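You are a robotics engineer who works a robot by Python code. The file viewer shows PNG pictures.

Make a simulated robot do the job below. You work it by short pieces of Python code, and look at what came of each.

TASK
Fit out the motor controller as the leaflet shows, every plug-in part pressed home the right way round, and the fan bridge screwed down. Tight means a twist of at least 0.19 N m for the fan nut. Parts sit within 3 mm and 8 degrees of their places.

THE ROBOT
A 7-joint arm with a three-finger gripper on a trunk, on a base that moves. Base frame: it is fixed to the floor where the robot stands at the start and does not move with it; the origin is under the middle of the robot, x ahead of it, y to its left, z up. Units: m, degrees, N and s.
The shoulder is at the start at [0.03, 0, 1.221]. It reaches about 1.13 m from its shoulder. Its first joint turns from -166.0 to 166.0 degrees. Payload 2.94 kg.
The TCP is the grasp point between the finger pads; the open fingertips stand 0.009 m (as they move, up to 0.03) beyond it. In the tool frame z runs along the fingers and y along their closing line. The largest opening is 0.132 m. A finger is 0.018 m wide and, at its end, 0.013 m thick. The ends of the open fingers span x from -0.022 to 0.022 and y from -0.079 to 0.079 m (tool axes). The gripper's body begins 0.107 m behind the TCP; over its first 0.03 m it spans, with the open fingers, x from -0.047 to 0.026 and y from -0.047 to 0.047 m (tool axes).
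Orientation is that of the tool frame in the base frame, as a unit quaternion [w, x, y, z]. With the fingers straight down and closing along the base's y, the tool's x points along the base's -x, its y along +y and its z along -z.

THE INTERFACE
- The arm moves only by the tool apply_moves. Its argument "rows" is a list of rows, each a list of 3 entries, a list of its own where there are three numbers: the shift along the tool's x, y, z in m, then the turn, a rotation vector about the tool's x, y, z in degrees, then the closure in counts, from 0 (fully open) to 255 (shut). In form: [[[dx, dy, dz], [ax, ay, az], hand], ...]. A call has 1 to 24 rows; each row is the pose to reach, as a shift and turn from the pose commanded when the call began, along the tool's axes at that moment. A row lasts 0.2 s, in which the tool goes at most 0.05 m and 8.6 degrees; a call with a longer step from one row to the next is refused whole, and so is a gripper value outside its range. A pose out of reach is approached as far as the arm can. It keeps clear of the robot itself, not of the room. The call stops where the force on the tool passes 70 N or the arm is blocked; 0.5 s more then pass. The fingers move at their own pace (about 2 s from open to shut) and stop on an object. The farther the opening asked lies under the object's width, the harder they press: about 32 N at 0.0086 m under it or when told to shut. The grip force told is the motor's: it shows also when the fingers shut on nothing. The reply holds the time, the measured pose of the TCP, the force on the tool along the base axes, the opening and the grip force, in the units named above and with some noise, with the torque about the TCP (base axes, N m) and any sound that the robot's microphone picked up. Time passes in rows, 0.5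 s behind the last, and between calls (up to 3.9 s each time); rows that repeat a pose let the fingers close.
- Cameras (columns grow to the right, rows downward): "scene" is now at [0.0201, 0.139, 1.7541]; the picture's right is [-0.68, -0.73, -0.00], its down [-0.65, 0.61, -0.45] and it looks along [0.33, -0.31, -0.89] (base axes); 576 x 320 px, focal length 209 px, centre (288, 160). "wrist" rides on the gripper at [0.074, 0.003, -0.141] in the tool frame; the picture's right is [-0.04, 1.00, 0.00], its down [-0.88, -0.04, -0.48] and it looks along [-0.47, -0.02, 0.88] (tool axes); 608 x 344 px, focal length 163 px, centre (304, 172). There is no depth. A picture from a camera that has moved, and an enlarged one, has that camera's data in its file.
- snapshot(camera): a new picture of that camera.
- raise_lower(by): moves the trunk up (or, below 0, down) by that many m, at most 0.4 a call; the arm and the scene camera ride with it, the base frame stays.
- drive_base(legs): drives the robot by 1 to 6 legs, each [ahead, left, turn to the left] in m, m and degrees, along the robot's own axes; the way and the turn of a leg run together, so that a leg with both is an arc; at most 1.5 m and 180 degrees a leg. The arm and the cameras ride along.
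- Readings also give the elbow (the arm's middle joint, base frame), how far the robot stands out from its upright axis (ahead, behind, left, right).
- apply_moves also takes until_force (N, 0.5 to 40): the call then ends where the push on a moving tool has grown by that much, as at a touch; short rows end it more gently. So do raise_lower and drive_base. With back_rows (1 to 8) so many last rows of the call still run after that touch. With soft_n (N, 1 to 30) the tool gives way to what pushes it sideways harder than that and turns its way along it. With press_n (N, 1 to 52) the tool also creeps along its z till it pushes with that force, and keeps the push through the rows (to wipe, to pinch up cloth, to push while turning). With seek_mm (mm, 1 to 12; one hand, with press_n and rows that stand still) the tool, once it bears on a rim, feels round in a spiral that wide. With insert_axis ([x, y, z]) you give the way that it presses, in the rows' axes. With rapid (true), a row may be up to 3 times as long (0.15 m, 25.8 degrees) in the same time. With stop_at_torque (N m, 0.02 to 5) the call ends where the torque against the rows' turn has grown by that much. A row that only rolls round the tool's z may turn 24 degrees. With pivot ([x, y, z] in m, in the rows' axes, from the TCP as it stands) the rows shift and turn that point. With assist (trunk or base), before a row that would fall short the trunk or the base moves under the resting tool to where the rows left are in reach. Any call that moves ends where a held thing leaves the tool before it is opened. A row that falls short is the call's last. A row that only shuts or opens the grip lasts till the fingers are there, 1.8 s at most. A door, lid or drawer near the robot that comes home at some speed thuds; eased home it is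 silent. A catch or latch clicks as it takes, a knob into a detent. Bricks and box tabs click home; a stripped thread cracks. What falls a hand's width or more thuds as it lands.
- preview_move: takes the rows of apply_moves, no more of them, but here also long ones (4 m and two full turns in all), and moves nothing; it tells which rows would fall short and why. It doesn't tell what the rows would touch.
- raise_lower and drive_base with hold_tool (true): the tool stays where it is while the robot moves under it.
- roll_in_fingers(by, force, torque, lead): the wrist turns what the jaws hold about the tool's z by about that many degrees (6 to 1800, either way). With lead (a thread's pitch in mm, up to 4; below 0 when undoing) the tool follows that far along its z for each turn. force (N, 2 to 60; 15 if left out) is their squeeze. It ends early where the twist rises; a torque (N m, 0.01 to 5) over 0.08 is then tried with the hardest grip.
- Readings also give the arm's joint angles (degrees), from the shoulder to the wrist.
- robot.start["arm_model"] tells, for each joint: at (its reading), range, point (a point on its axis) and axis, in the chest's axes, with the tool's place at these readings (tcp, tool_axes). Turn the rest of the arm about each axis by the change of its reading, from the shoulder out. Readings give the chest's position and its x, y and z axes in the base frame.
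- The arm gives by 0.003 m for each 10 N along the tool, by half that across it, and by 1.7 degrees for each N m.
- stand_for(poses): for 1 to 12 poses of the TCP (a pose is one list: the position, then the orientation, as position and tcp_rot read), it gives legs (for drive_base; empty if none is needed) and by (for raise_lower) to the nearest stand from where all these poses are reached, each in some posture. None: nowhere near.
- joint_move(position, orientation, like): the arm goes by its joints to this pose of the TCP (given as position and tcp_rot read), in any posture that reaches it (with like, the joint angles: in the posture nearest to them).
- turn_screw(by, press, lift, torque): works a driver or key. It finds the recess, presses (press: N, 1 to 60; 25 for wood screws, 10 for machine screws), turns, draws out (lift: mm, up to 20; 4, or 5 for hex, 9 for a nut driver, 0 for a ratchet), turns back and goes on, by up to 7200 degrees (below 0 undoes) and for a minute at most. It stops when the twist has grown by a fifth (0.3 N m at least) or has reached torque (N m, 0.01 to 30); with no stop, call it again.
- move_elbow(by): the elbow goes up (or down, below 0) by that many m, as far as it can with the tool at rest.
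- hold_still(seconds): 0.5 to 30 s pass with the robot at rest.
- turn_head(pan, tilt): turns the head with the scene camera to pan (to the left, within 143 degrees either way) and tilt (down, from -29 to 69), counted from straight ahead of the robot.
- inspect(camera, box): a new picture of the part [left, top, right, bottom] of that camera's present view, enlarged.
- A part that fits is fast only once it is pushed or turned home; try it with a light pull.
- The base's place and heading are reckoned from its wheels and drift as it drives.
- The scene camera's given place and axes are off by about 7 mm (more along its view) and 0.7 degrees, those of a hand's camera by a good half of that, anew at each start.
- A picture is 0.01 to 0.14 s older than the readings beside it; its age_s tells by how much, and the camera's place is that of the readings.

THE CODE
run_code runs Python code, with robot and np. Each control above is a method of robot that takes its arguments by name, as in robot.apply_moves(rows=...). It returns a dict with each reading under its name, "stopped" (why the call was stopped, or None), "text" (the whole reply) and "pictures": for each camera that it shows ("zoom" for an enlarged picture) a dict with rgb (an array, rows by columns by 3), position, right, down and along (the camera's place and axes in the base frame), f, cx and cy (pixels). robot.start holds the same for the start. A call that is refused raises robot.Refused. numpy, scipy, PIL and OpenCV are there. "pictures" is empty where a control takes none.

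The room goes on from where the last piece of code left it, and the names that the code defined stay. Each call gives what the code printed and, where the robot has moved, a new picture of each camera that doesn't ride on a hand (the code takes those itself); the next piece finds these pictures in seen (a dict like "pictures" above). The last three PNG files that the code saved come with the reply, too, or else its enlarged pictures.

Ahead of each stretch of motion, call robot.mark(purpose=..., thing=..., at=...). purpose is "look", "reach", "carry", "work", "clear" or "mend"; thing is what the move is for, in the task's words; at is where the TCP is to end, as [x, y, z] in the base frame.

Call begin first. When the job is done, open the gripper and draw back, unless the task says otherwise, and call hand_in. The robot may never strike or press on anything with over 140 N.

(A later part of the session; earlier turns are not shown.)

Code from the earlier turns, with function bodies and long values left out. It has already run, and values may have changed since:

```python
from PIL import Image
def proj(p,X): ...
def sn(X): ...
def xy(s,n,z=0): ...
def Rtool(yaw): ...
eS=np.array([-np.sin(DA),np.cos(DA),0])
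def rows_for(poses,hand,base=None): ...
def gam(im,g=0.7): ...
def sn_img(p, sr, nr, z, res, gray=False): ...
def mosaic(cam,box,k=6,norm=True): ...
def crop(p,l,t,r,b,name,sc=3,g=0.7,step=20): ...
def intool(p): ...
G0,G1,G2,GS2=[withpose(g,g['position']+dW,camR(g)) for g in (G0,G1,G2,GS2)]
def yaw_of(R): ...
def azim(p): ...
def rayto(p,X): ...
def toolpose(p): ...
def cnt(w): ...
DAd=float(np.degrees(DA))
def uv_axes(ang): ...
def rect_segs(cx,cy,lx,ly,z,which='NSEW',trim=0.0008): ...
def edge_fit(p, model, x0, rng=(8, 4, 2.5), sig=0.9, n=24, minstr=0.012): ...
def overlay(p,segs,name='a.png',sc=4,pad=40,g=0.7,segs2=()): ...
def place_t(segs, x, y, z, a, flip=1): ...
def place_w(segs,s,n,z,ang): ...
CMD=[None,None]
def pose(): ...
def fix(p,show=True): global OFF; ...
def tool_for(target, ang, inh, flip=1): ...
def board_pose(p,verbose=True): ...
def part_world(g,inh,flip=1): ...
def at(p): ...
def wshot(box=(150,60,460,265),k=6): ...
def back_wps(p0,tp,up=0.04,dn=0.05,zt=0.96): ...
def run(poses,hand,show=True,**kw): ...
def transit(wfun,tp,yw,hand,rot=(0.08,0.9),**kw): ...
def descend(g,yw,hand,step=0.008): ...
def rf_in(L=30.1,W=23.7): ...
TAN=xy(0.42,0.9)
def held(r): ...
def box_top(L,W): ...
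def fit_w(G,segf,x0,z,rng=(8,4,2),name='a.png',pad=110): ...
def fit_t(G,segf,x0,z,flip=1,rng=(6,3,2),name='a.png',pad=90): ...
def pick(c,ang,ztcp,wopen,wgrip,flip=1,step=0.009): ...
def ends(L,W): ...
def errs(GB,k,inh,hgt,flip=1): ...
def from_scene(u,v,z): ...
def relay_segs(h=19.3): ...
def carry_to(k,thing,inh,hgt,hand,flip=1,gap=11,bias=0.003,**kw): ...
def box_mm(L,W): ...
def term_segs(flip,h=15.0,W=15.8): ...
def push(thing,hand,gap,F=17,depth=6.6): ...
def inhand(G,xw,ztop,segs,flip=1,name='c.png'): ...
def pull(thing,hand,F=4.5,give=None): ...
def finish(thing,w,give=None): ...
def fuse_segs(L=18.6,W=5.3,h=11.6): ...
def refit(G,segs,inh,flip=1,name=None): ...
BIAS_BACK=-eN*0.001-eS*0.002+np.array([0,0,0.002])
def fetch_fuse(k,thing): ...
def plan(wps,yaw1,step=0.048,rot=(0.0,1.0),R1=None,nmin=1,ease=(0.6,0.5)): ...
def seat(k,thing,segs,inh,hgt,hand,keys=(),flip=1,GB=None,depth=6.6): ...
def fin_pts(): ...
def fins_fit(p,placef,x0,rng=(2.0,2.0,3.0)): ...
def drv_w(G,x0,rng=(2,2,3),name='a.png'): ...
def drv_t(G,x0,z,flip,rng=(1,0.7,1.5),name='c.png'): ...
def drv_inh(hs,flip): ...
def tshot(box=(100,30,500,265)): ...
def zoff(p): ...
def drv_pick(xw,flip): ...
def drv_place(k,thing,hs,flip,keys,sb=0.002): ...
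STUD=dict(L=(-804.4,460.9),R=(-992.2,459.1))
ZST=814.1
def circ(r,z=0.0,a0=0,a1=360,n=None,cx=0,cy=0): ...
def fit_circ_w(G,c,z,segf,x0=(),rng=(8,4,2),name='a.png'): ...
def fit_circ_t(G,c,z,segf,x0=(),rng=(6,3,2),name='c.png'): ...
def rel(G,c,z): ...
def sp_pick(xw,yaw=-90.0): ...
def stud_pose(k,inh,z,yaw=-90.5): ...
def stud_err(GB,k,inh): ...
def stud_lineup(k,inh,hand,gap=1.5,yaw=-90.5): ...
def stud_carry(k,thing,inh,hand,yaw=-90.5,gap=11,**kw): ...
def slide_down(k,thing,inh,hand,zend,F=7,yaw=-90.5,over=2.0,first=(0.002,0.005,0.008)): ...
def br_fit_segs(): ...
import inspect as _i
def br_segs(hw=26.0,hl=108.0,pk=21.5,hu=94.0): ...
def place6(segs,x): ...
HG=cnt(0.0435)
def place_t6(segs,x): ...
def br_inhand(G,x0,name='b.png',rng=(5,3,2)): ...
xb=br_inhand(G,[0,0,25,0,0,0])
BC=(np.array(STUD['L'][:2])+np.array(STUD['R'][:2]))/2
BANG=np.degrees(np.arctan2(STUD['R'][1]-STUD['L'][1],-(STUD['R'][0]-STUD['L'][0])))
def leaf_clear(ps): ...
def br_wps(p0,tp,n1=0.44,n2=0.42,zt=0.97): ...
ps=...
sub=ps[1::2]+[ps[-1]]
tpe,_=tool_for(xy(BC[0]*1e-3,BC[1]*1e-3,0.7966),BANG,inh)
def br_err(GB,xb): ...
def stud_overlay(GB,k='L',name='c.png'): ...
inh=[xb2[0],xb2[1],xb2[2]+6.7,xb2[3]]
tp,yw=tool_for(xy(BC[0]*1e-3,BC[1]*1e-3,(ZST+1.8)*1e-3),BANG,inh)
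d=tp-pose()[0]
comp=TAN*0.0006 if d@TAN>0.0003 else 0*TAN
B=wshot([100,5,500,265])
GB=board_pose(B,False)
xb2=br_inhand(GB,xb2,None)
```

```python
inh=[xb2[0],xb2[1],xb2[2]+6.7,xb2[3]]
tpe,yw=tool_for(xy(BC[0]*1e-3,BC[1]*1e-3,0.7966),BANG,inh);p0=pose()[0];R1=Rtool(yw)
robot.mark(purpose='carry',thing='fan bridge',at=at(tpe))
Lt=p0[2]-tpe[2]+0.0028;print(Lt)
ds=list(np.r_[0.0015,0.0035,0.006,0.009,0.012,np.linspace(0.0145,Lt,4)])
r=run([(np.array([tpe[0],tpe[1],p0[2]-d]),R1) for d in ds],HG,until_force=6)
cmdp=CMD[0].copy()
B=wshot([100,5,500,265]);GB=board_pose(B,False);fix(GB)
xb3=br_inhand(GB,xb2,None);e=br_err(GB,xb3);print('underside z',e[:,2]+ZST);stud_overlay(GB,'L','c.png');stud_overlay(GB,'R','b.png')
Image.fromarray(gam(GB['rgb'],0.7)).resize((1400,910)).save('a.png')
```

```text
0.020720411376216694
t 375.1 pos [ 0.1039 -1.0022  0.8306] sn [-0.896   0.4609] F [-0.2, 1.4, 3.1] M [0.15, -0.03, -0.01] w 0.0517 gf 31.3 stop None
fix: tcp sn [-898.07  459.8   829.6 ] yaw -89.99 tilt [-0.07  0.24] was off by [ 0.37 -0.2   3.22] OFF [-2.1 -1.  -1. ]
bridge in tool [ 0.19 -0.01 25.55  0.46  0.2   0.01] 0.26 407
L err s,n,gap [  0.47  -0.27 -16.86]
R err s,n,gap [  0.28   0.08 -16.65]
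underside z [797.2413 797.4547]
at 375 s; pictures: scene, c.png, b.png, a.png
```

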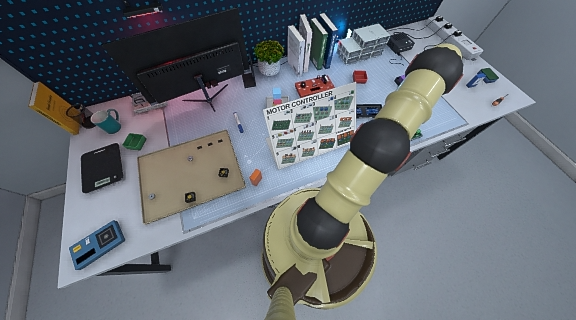

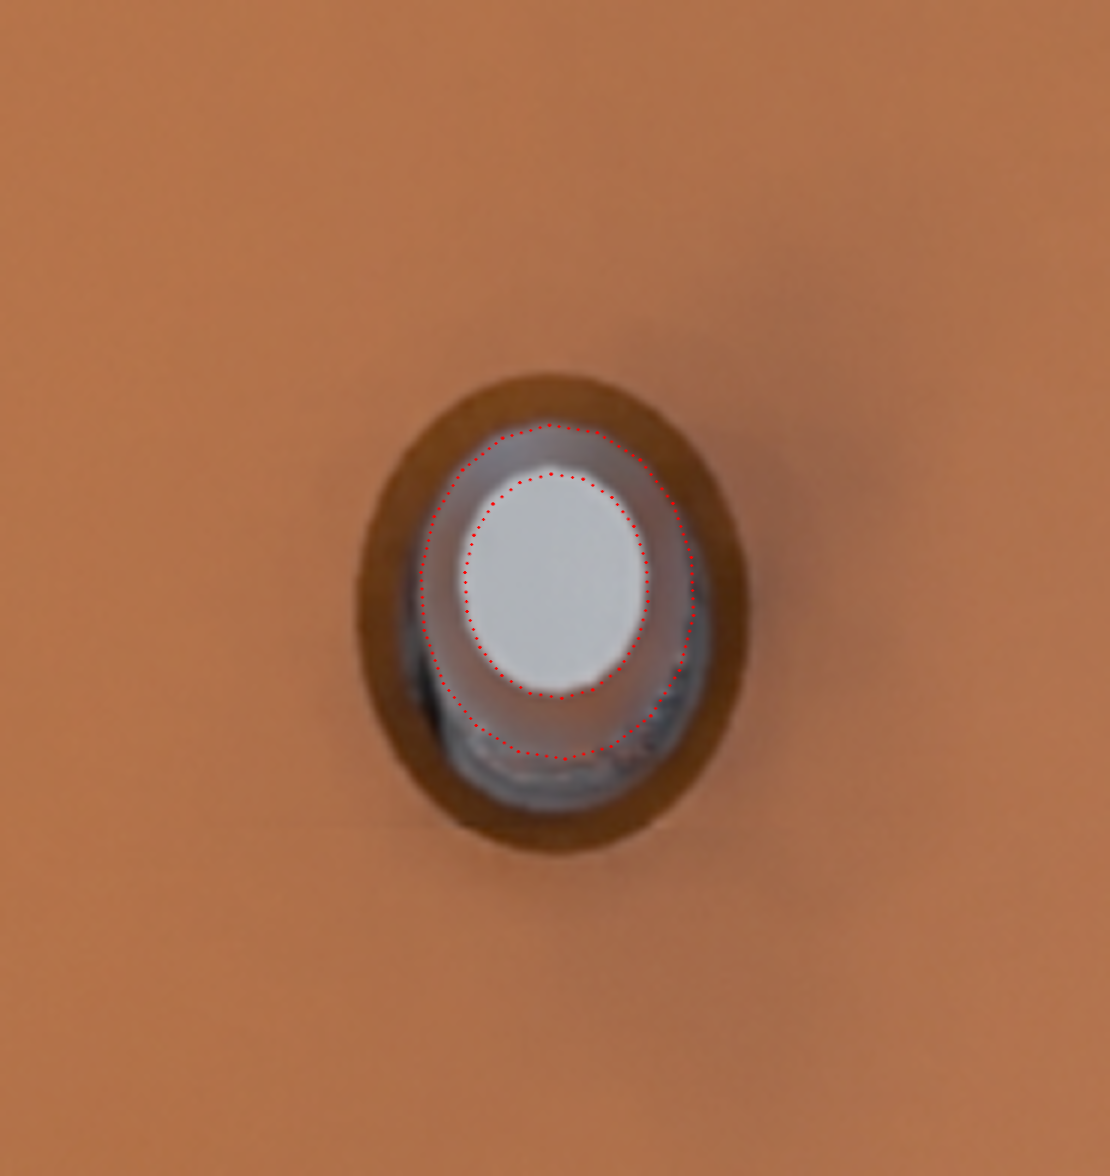

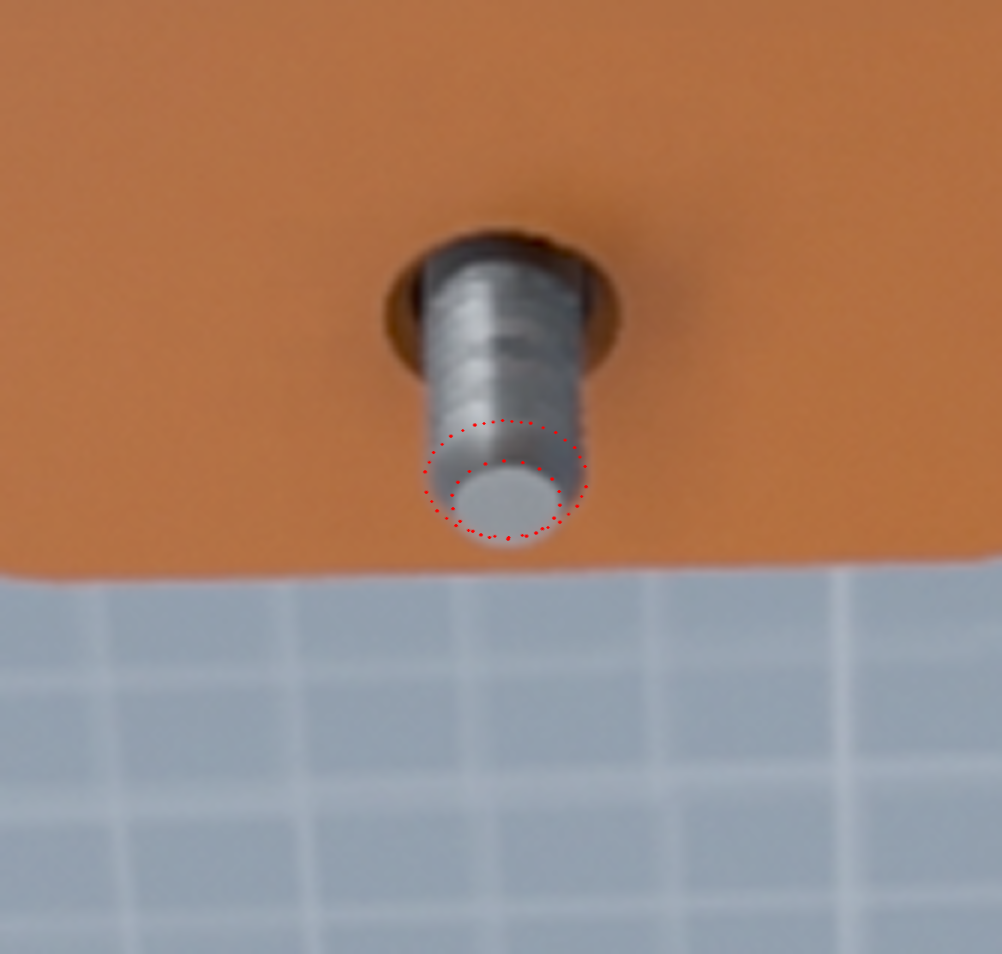

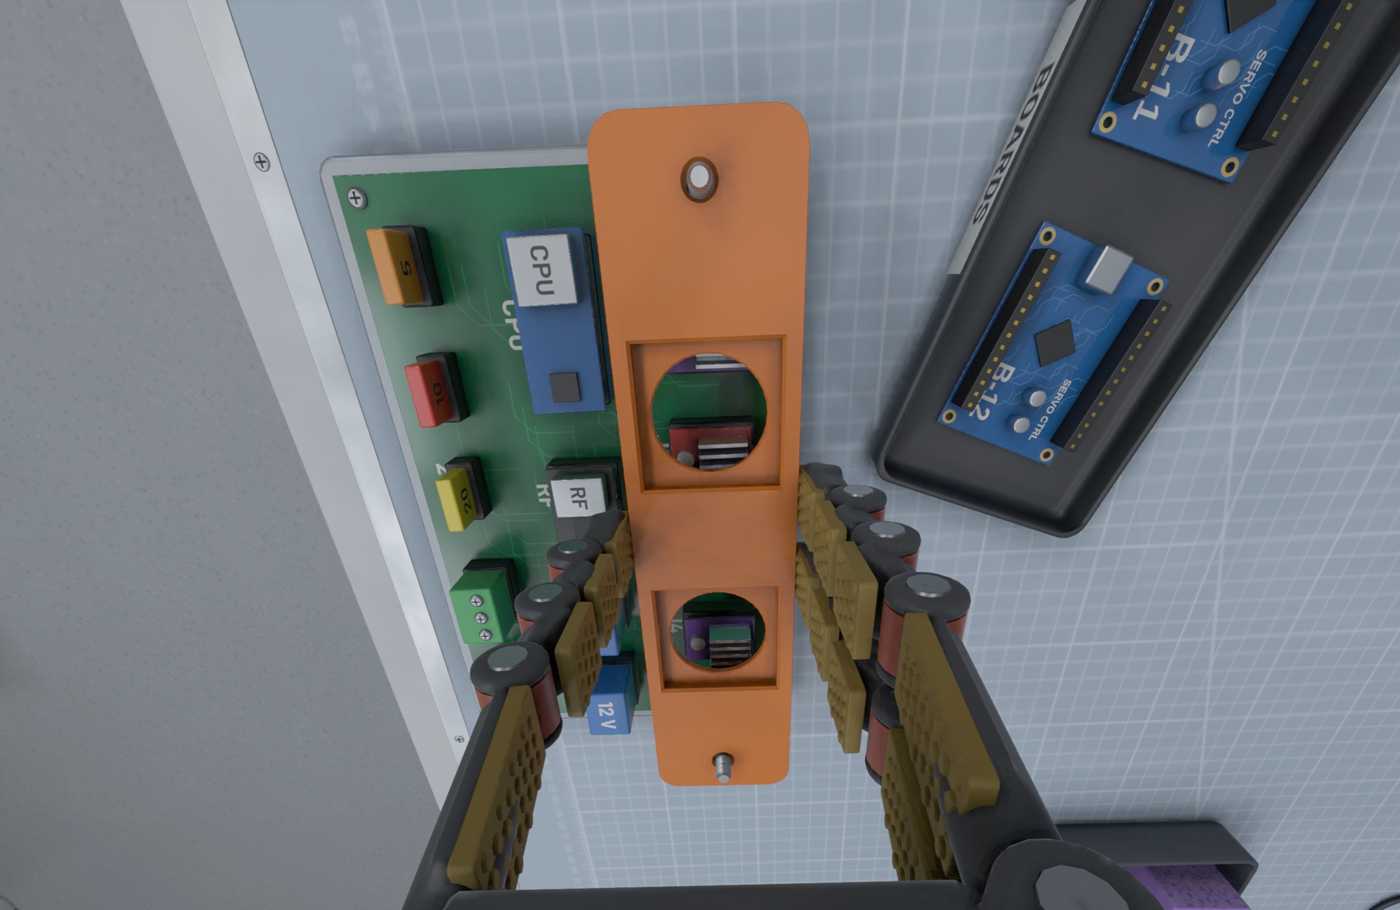

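```python
CMD[0]=CMD[0]-[0,0,0.0032]
GBR1=GB;xb3w=part_world(GB,[xb3[0],xb3[1],xb3[2],xb3[3]]);print(xb3w)
M=mosaic('scene',[262,80,362,172]);Image.fromarray(M['rgb']).resize((1400,1288),Image.BICUBIC).save('a.png')
GS3=mosaic('scene',[138,130,250,226]);Image.fromarray(gam(GS3['rgb'],0.8)).resize((1344,1152),Image.BICUBIC).save('b.png')
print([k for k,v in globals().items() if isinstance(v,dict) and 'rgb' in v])
```

```text
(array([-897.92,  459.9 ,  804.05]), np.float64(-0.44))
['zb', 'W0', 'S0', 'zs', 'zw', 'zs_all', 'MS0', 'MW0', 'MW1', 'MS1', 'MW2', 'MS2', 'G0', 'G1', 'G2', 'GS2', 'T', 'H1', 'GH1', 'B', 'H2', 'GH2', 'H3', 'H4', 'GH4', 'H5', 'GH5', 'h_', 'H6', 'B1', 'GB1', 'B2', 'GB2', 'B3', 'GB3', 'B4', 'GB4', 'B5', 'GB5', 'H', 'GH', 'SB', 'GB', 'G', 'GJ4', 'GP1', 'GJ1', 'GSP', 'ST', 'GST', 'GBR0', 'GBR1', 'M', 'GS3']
at 375 s; pictures: a.png, b.png
```

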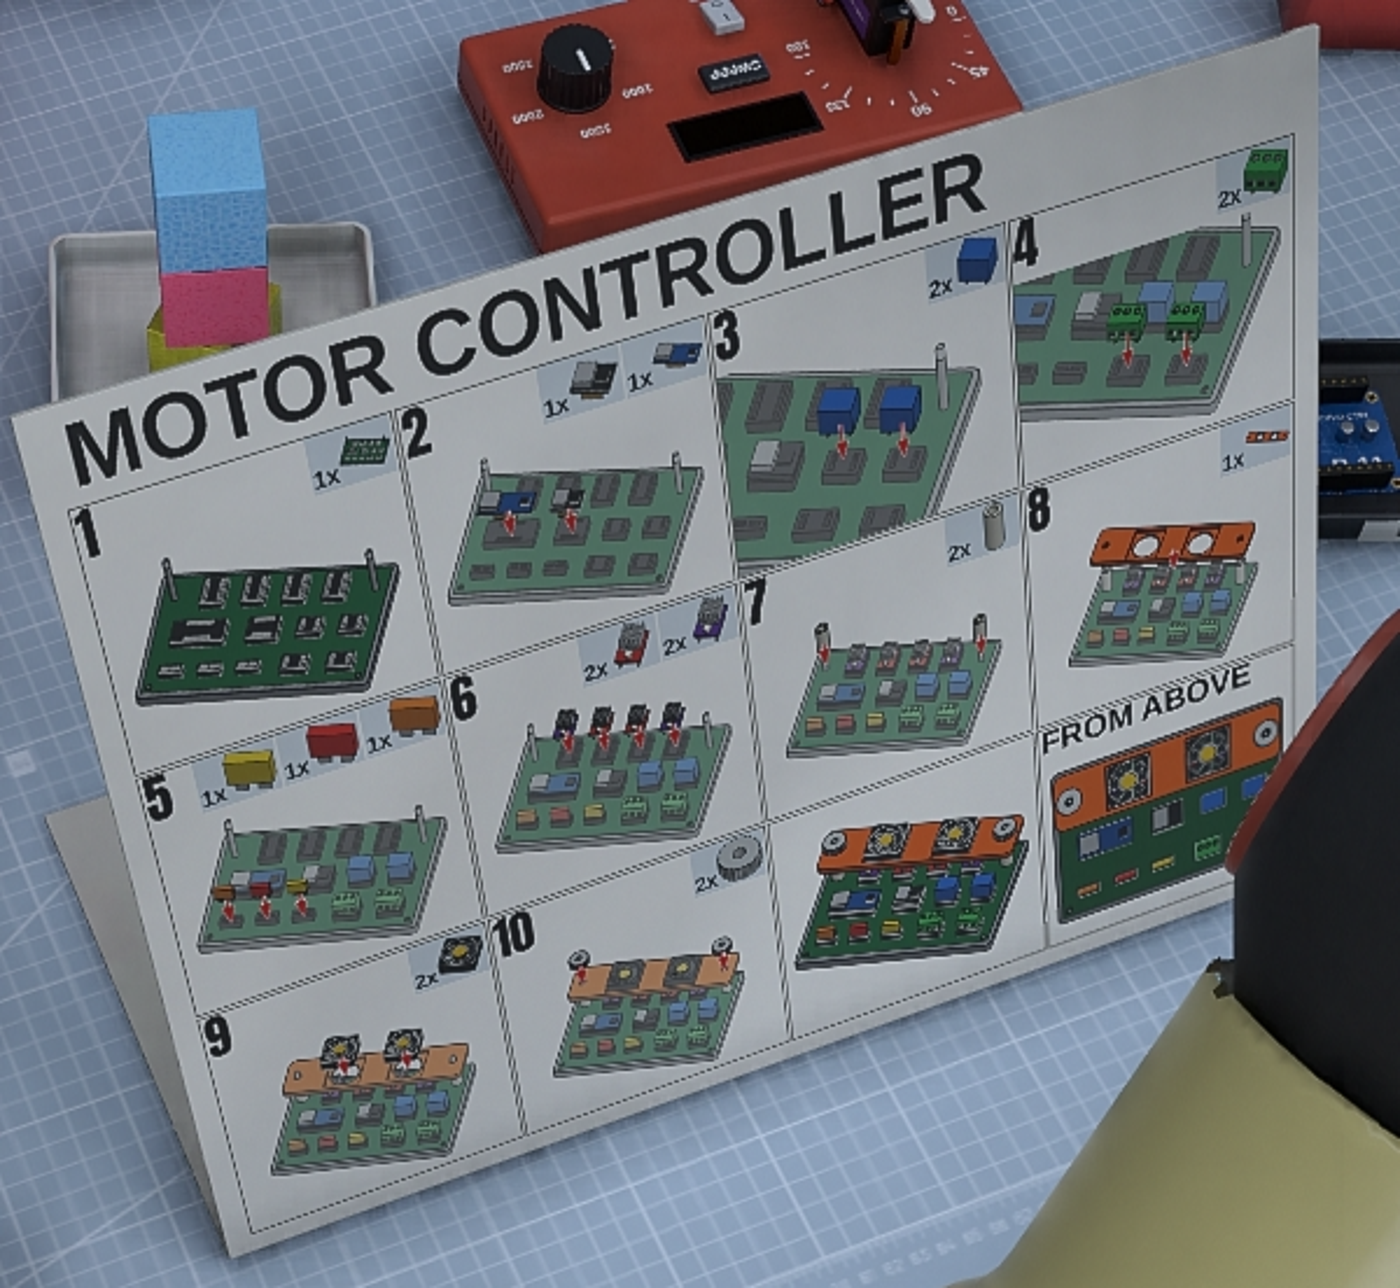

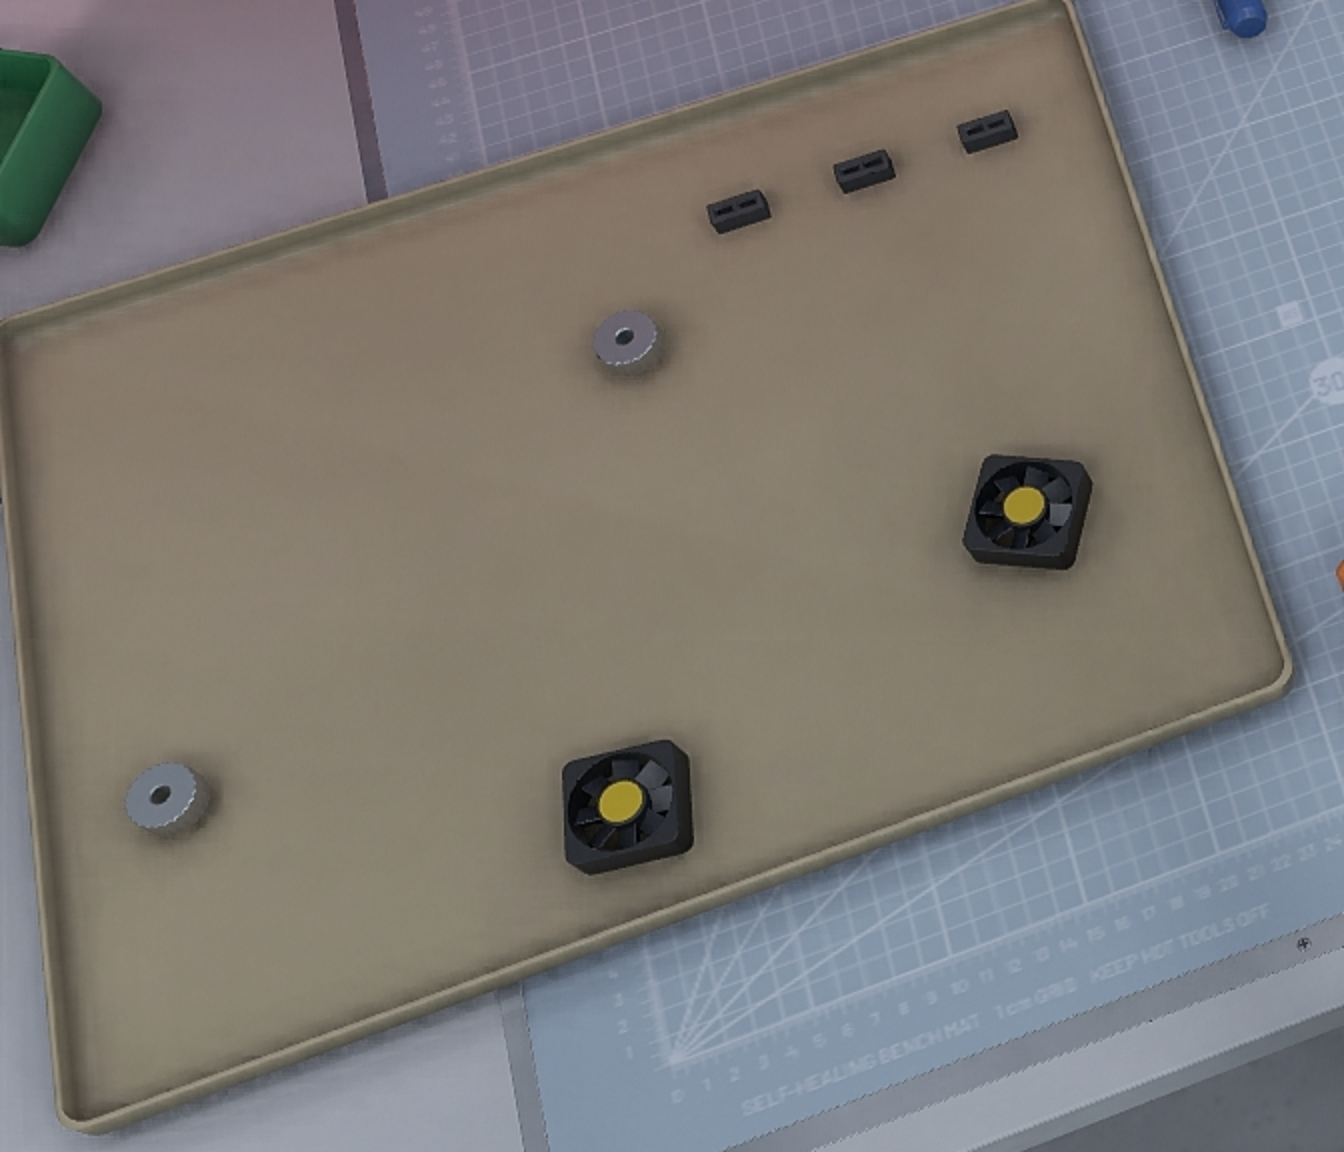

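```python
T=intool(GBR1)
def pk_model(x):
    return place_t6(circ(x[0],-x[1],cx=-38,a0=100,a1=260)+circ(x[0],-x[1],cx=38,a0=100,a1=260)+circ(x[0],-x[1],cx=38,a0=-80,a1=80)+circ(x[0],-x[1],cx=-38,a0=-80,a1=80),xb3)
for d0 in (2,3,4,5):
    x,m,n=edge_fit(T,pk_model,[17.5,d0],rng=(4,3,2));print(d0,np.round(x,2),m,n)
overlay(T,pk_model(x),'a.png',pad=70,sc=3)
q=proj(T,place_t6([np.array([[0.038,0,0]])],xb3)[0])[0];crop(T,q[0]-130,q[1]-110,q[0]+130,q[1]+110,'b.png',sc=5);
```

```text
2 [17.21  3.4 ] 0.7184133203404269 83
3 [17.13  3.49] 0.9192423349482087 85
4 [16.93  4.23] 0.28077013288809094 101
5 [16.93  4.23] 0.25639224905497626 101
at 375 s; pictures: a.png, b.png
```

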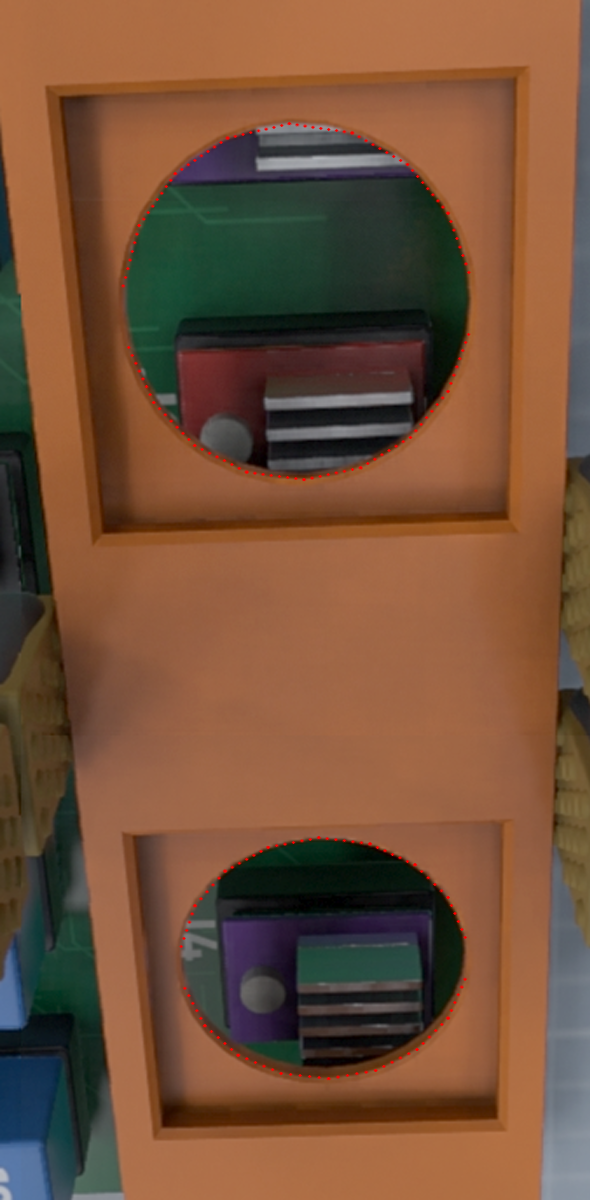

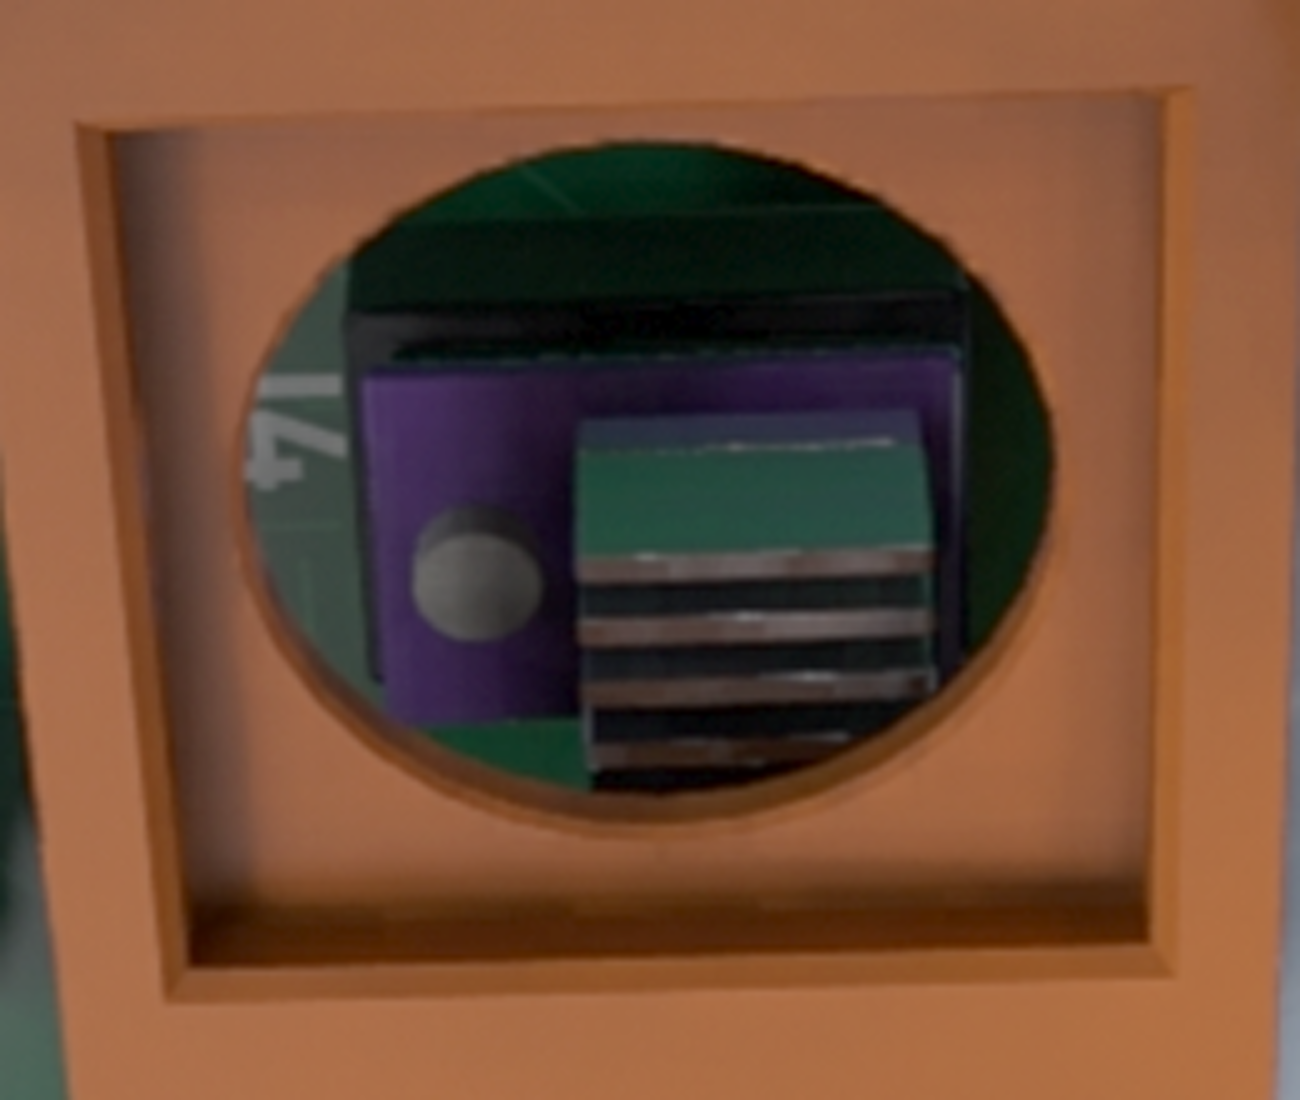

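```python
PK={'L':None,'R':None}
U_,V_=uv_axes(xb3w[1]);cB=xy(xb3w[0][0]*1e-3,xb3w[0][1]*1e-3,0)
PK={k:sn(cB+U_*u)[:2]*1e3 for k,u in(('L',-0.038),('R',0.038))};ZBR=804.05;print(PK)
p0,R=pose();robot.mark(purpose='clear',thing='fan bridge',at=at(p0+[0,0,0.002]))
r=run([(p0+[0,0,0.002],R)]*2,cnt(0.062))
print(r['gripper_width'])
if r['gripper_width']>0.059:
    g=xy(-0.0063,0.5185,0.7892);robot.mark(purpose='reach',thing='fan',at=at(g))
    r=transit(back_wps,g+[0,0,0.028]+BIAS_BACK,DAd+64-90,lambda n:[cnt(0.062)]*5+[cnt(0.053)]*(n-5),up=0.05)
    G=tshot((100,30,500,265));Image.fromarray(gam(G['rgb'],0.7)).resize((1400,822)).save('a.png')
```

```text
{'L': array([-859.9211,  460.1918]), 'R': array([-935.9189,  459.6082])}
t 376.2 pos [ 0.1038 -1.0034  0.8308] sn [-0.8972  0.4612] F [0.2, -0.6, 0.0] M [-0.03, 0.01, 0.03] w 0.0617 gf 0.1 stop None
0.0617
t 379.4 pos [ 0.2747 -0.5488  0.9613] sn [-0.4115  0.4553] F [0.2, 0.8, -0.2] M [0.01, 0.0, -0.03] w 0.0523 gf 0.0 stop None
t 382.6 pos [ 0.4755 -0.1913  0.8171] sn [-0.0055  0.5125] F [-0.5, 0.1, 0.1] M [0.0, 0.02, 0.0] w 0.0523 gf 0.1 stop None
n 541 mad 0.078 dpos mm [-0.7234 -0.0142  0.1421] drot(cam) deg [-0.0878  0.1815 -0.0998] sd [0.1441 0.0858 0.1101]
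fix: tcp sn [ -6.8  515.6  816.47] yaw -25.71 tilt [-0.17  0.12] was off by [ 1.5  -1.9  -2.73] OFF [-1.3  3.1 -0.6]
at 383 s; pictures: scene, a.png
```

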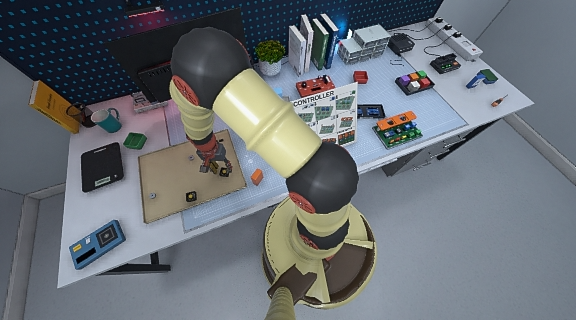

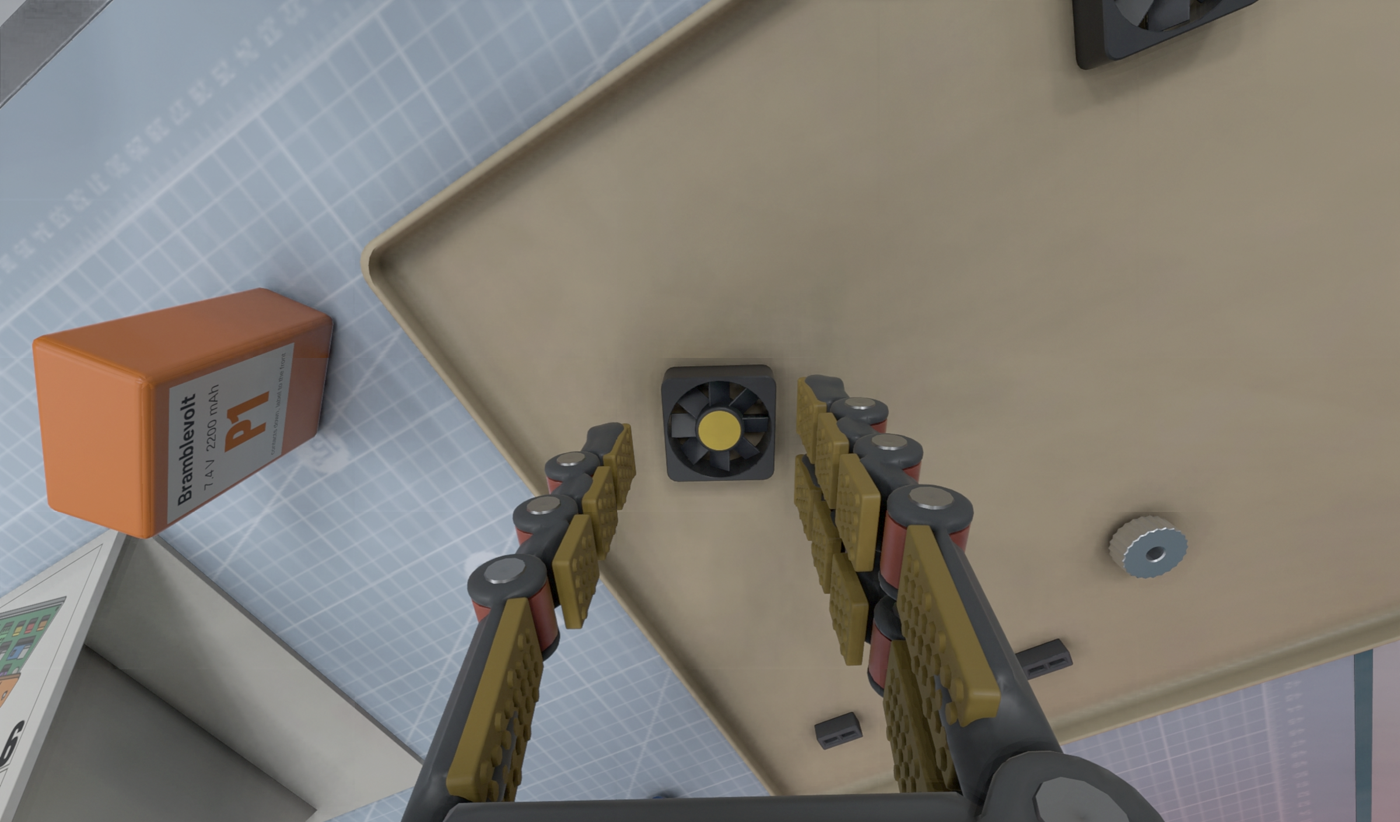

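```python
def fan_segs(h=12.0,a=20.0,rh=7.0,zh=0.0,rb=18.5):
    # origin: centre of the frame's top; u points away from the camera
    S=rect_segs(0,0,2*a*1e-3,2*a*1e-3,0,'NSE',trim=0.005)+rect_segs(0,0,2*a*1e-3,2*a*1e-3,-h*1e-3,'W',trim=0.005)
    return S+circ(rh,zh)
for z in(763.5,764.2,765.1):
    x=fit_w(G,lambda h,a,rh,zh:fan_segs(h,a,rh,zh),[-6.3,518.5,64,12,20,7,0],z,rng=(8,4,2),name='a.png',pad=40)
crop(G,1100,590,1370,860,'b.png',sc=5,g=0.5);
```

```text
fit [ -6.21 518.13  63.24   8.18  20.19   7.58   3.86] 0.08 109
fit [ -6.08 517.88  63.23   8.12  20.12   7.55   3.87] 0.06 109
fit [ -6.67 519.04  63.22  14.02  20.03   7.69  -0.26] 0.02 120
at 383 s; pictures: a.png, b.png
```

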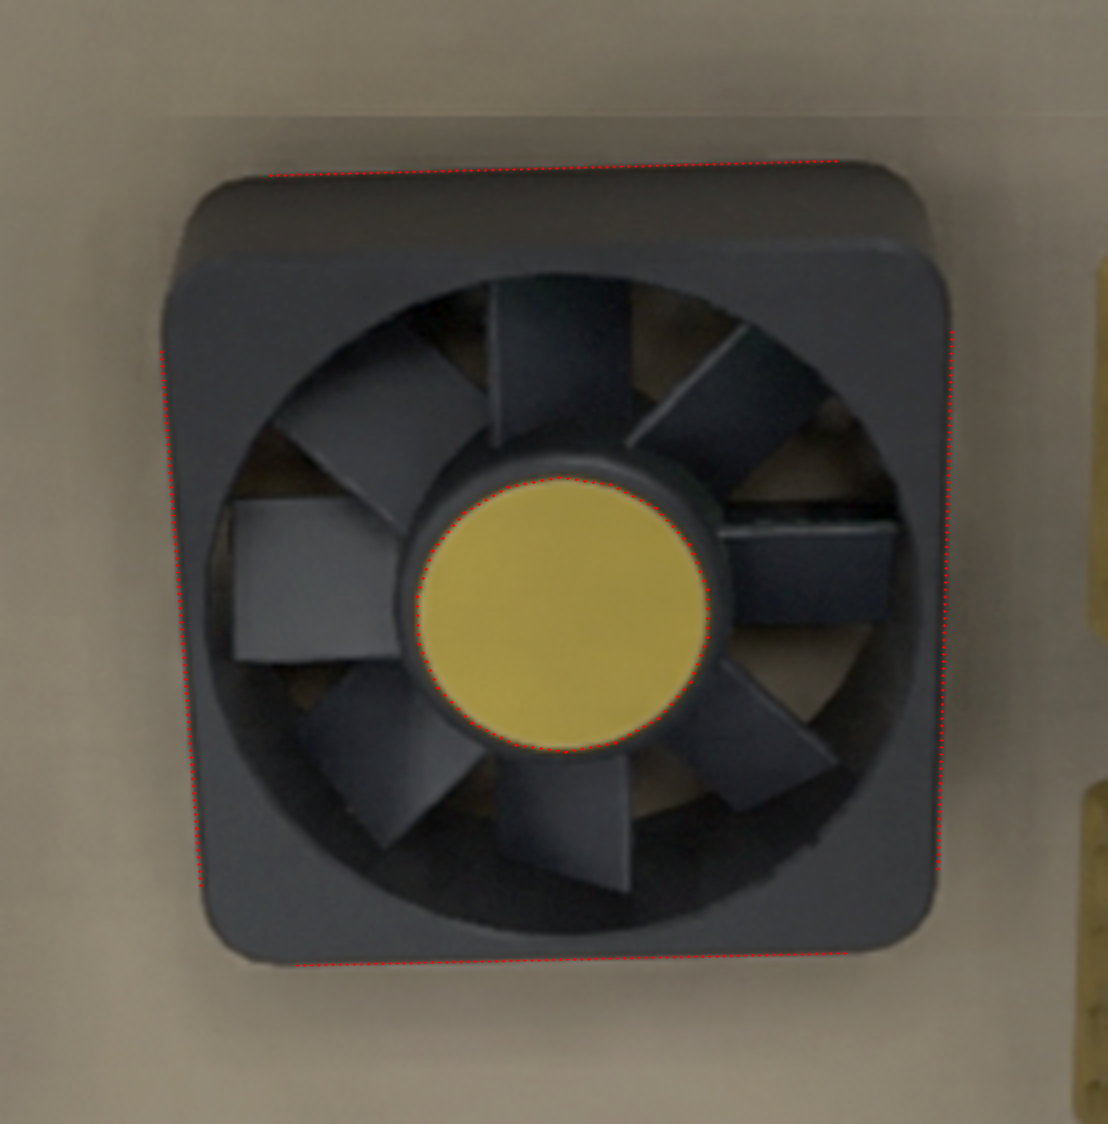

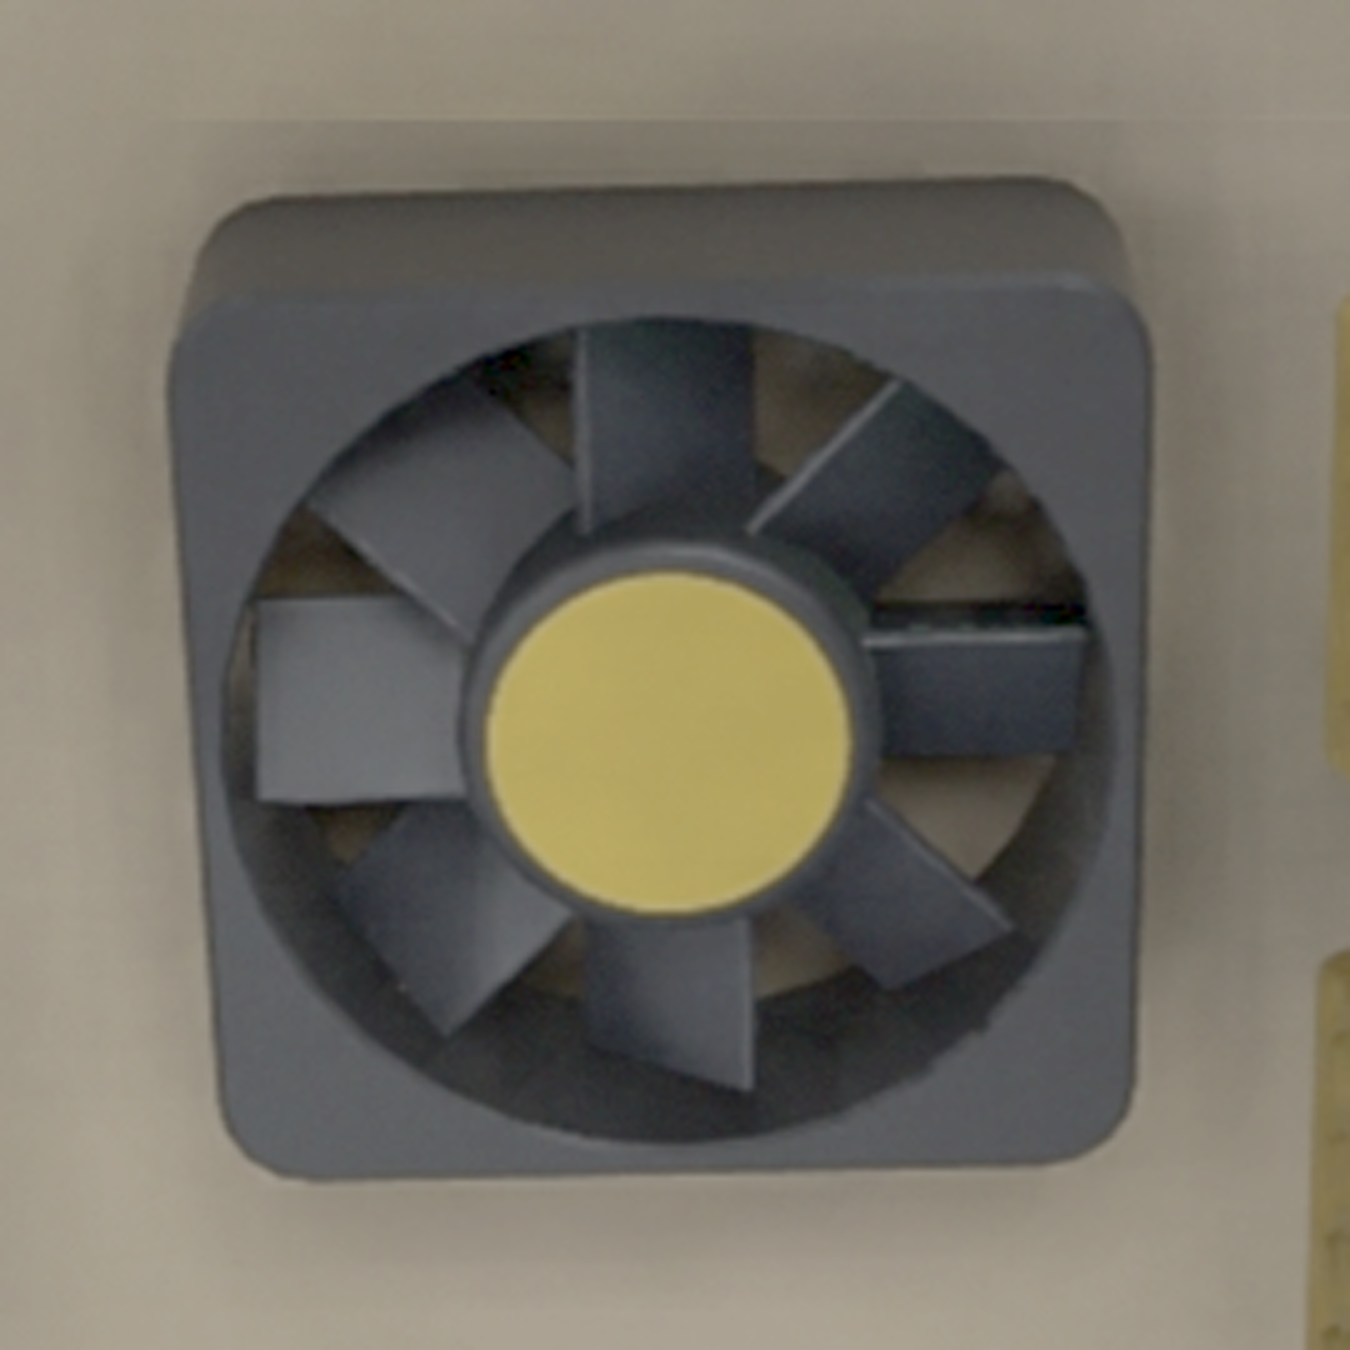

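```python
ZF=765.4;FS=fan_segs(14,20,7.68,-0.25)
xw=fit_w(G,lambda:FS,[-6.67,519.04,63.22],ZF,rng=(3,2),name=None)
HG=cnt(0.0315)
G=pick(xw,xw[2],788.7,0.053,0.0315)
inh,ok=inhand(G,xw,ZF,FS);print(inh,ok)
```

```text
fit [ -6.61 518.93  63.2 ] 0.02 120
t 385.2 pos [ 0.4798 -0.1941  0.7897] sn [-0.0066  0.5175] F [-0.6, -0.2, 2.0] M [0.02, 0.03, -0.02] w 0.0395 gf 30.9 stop None
  >> mean force: [0.06, -0.05, 0.42]
n 443 mad 0.089 dpos mm [-1.1428  0.8947 -0.1249] drot(cam) deg [-0.0643  0.085  -0.0163] sd [0.1658 0.1201 0.1395]
fix: tcp sn [ -7.77 519.21 789.57] yaw -26.95 tilt [-0.19 -0.15] was off by [-1.16  0.28  0.87] OFF [-1.2  1.7 -0.1]
in tool [ 0.88 -0.09  0.43] 0.24 128
predicted [ 0.75  1.01 24.16]
[np.float64(0.8823395022069174), np.float64(-0.08849212483277216), np.float64(24.162544639026294), np.float64(0.42857931777879066)] True
at 385 s; pictures: scene, c.png
```

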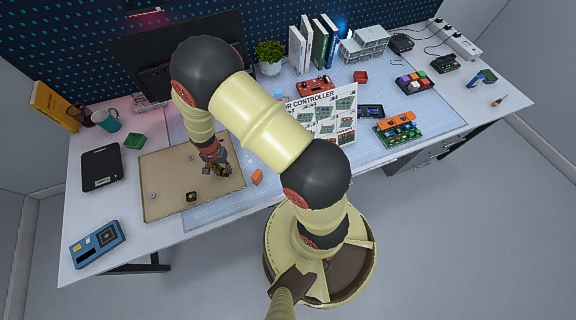

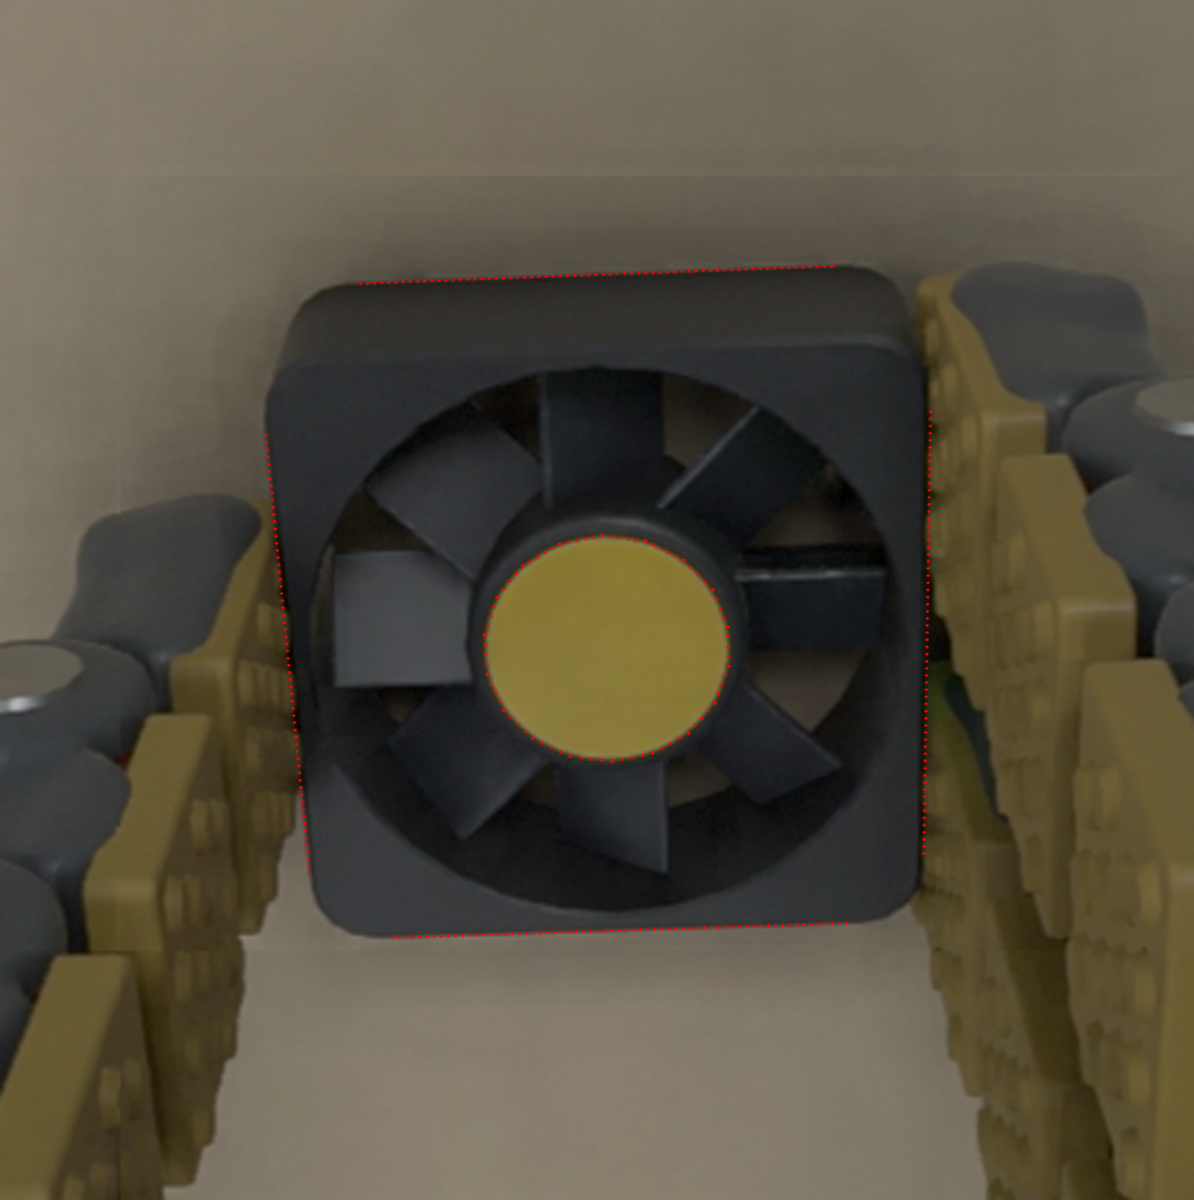

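```python
def fan_inhand(G,x0,name=None):
    T=intool(G);x,m,n=edge_fit(T,lambda x:place_t(FS,x[0],x[1],x[2],x[3]),x0,rng=(4,3,2));print('fan in tool',np.round(x,2),round(m,2),n)
    if name: overlay(T,place_t(FS,*x),name,pad=60)
    return x
xf=fan_inhand(G,inh)
Image.fromarray(gam(G['rgb'],0.7)).resize((1400,822)).save('a.png')
im=sn_img(GS2,(-0.25,0.05),(0.38,0.62),0.7473,0.0003);Image.fromarray(gam(im,0.8)).save('b.png')
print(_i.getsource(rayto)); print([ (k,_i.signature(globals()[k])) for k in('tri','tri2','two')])
```

```text
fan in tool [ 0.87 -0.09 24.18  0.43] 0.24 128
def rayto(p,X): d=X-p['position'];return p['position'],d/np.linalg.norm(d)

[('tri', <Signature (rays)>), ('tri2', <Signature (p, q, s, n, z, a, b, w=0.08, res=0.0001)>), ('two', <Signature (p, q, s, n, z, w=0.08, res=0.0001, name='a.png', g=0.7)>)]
at 385 s; pictures: a.png, b.png
```

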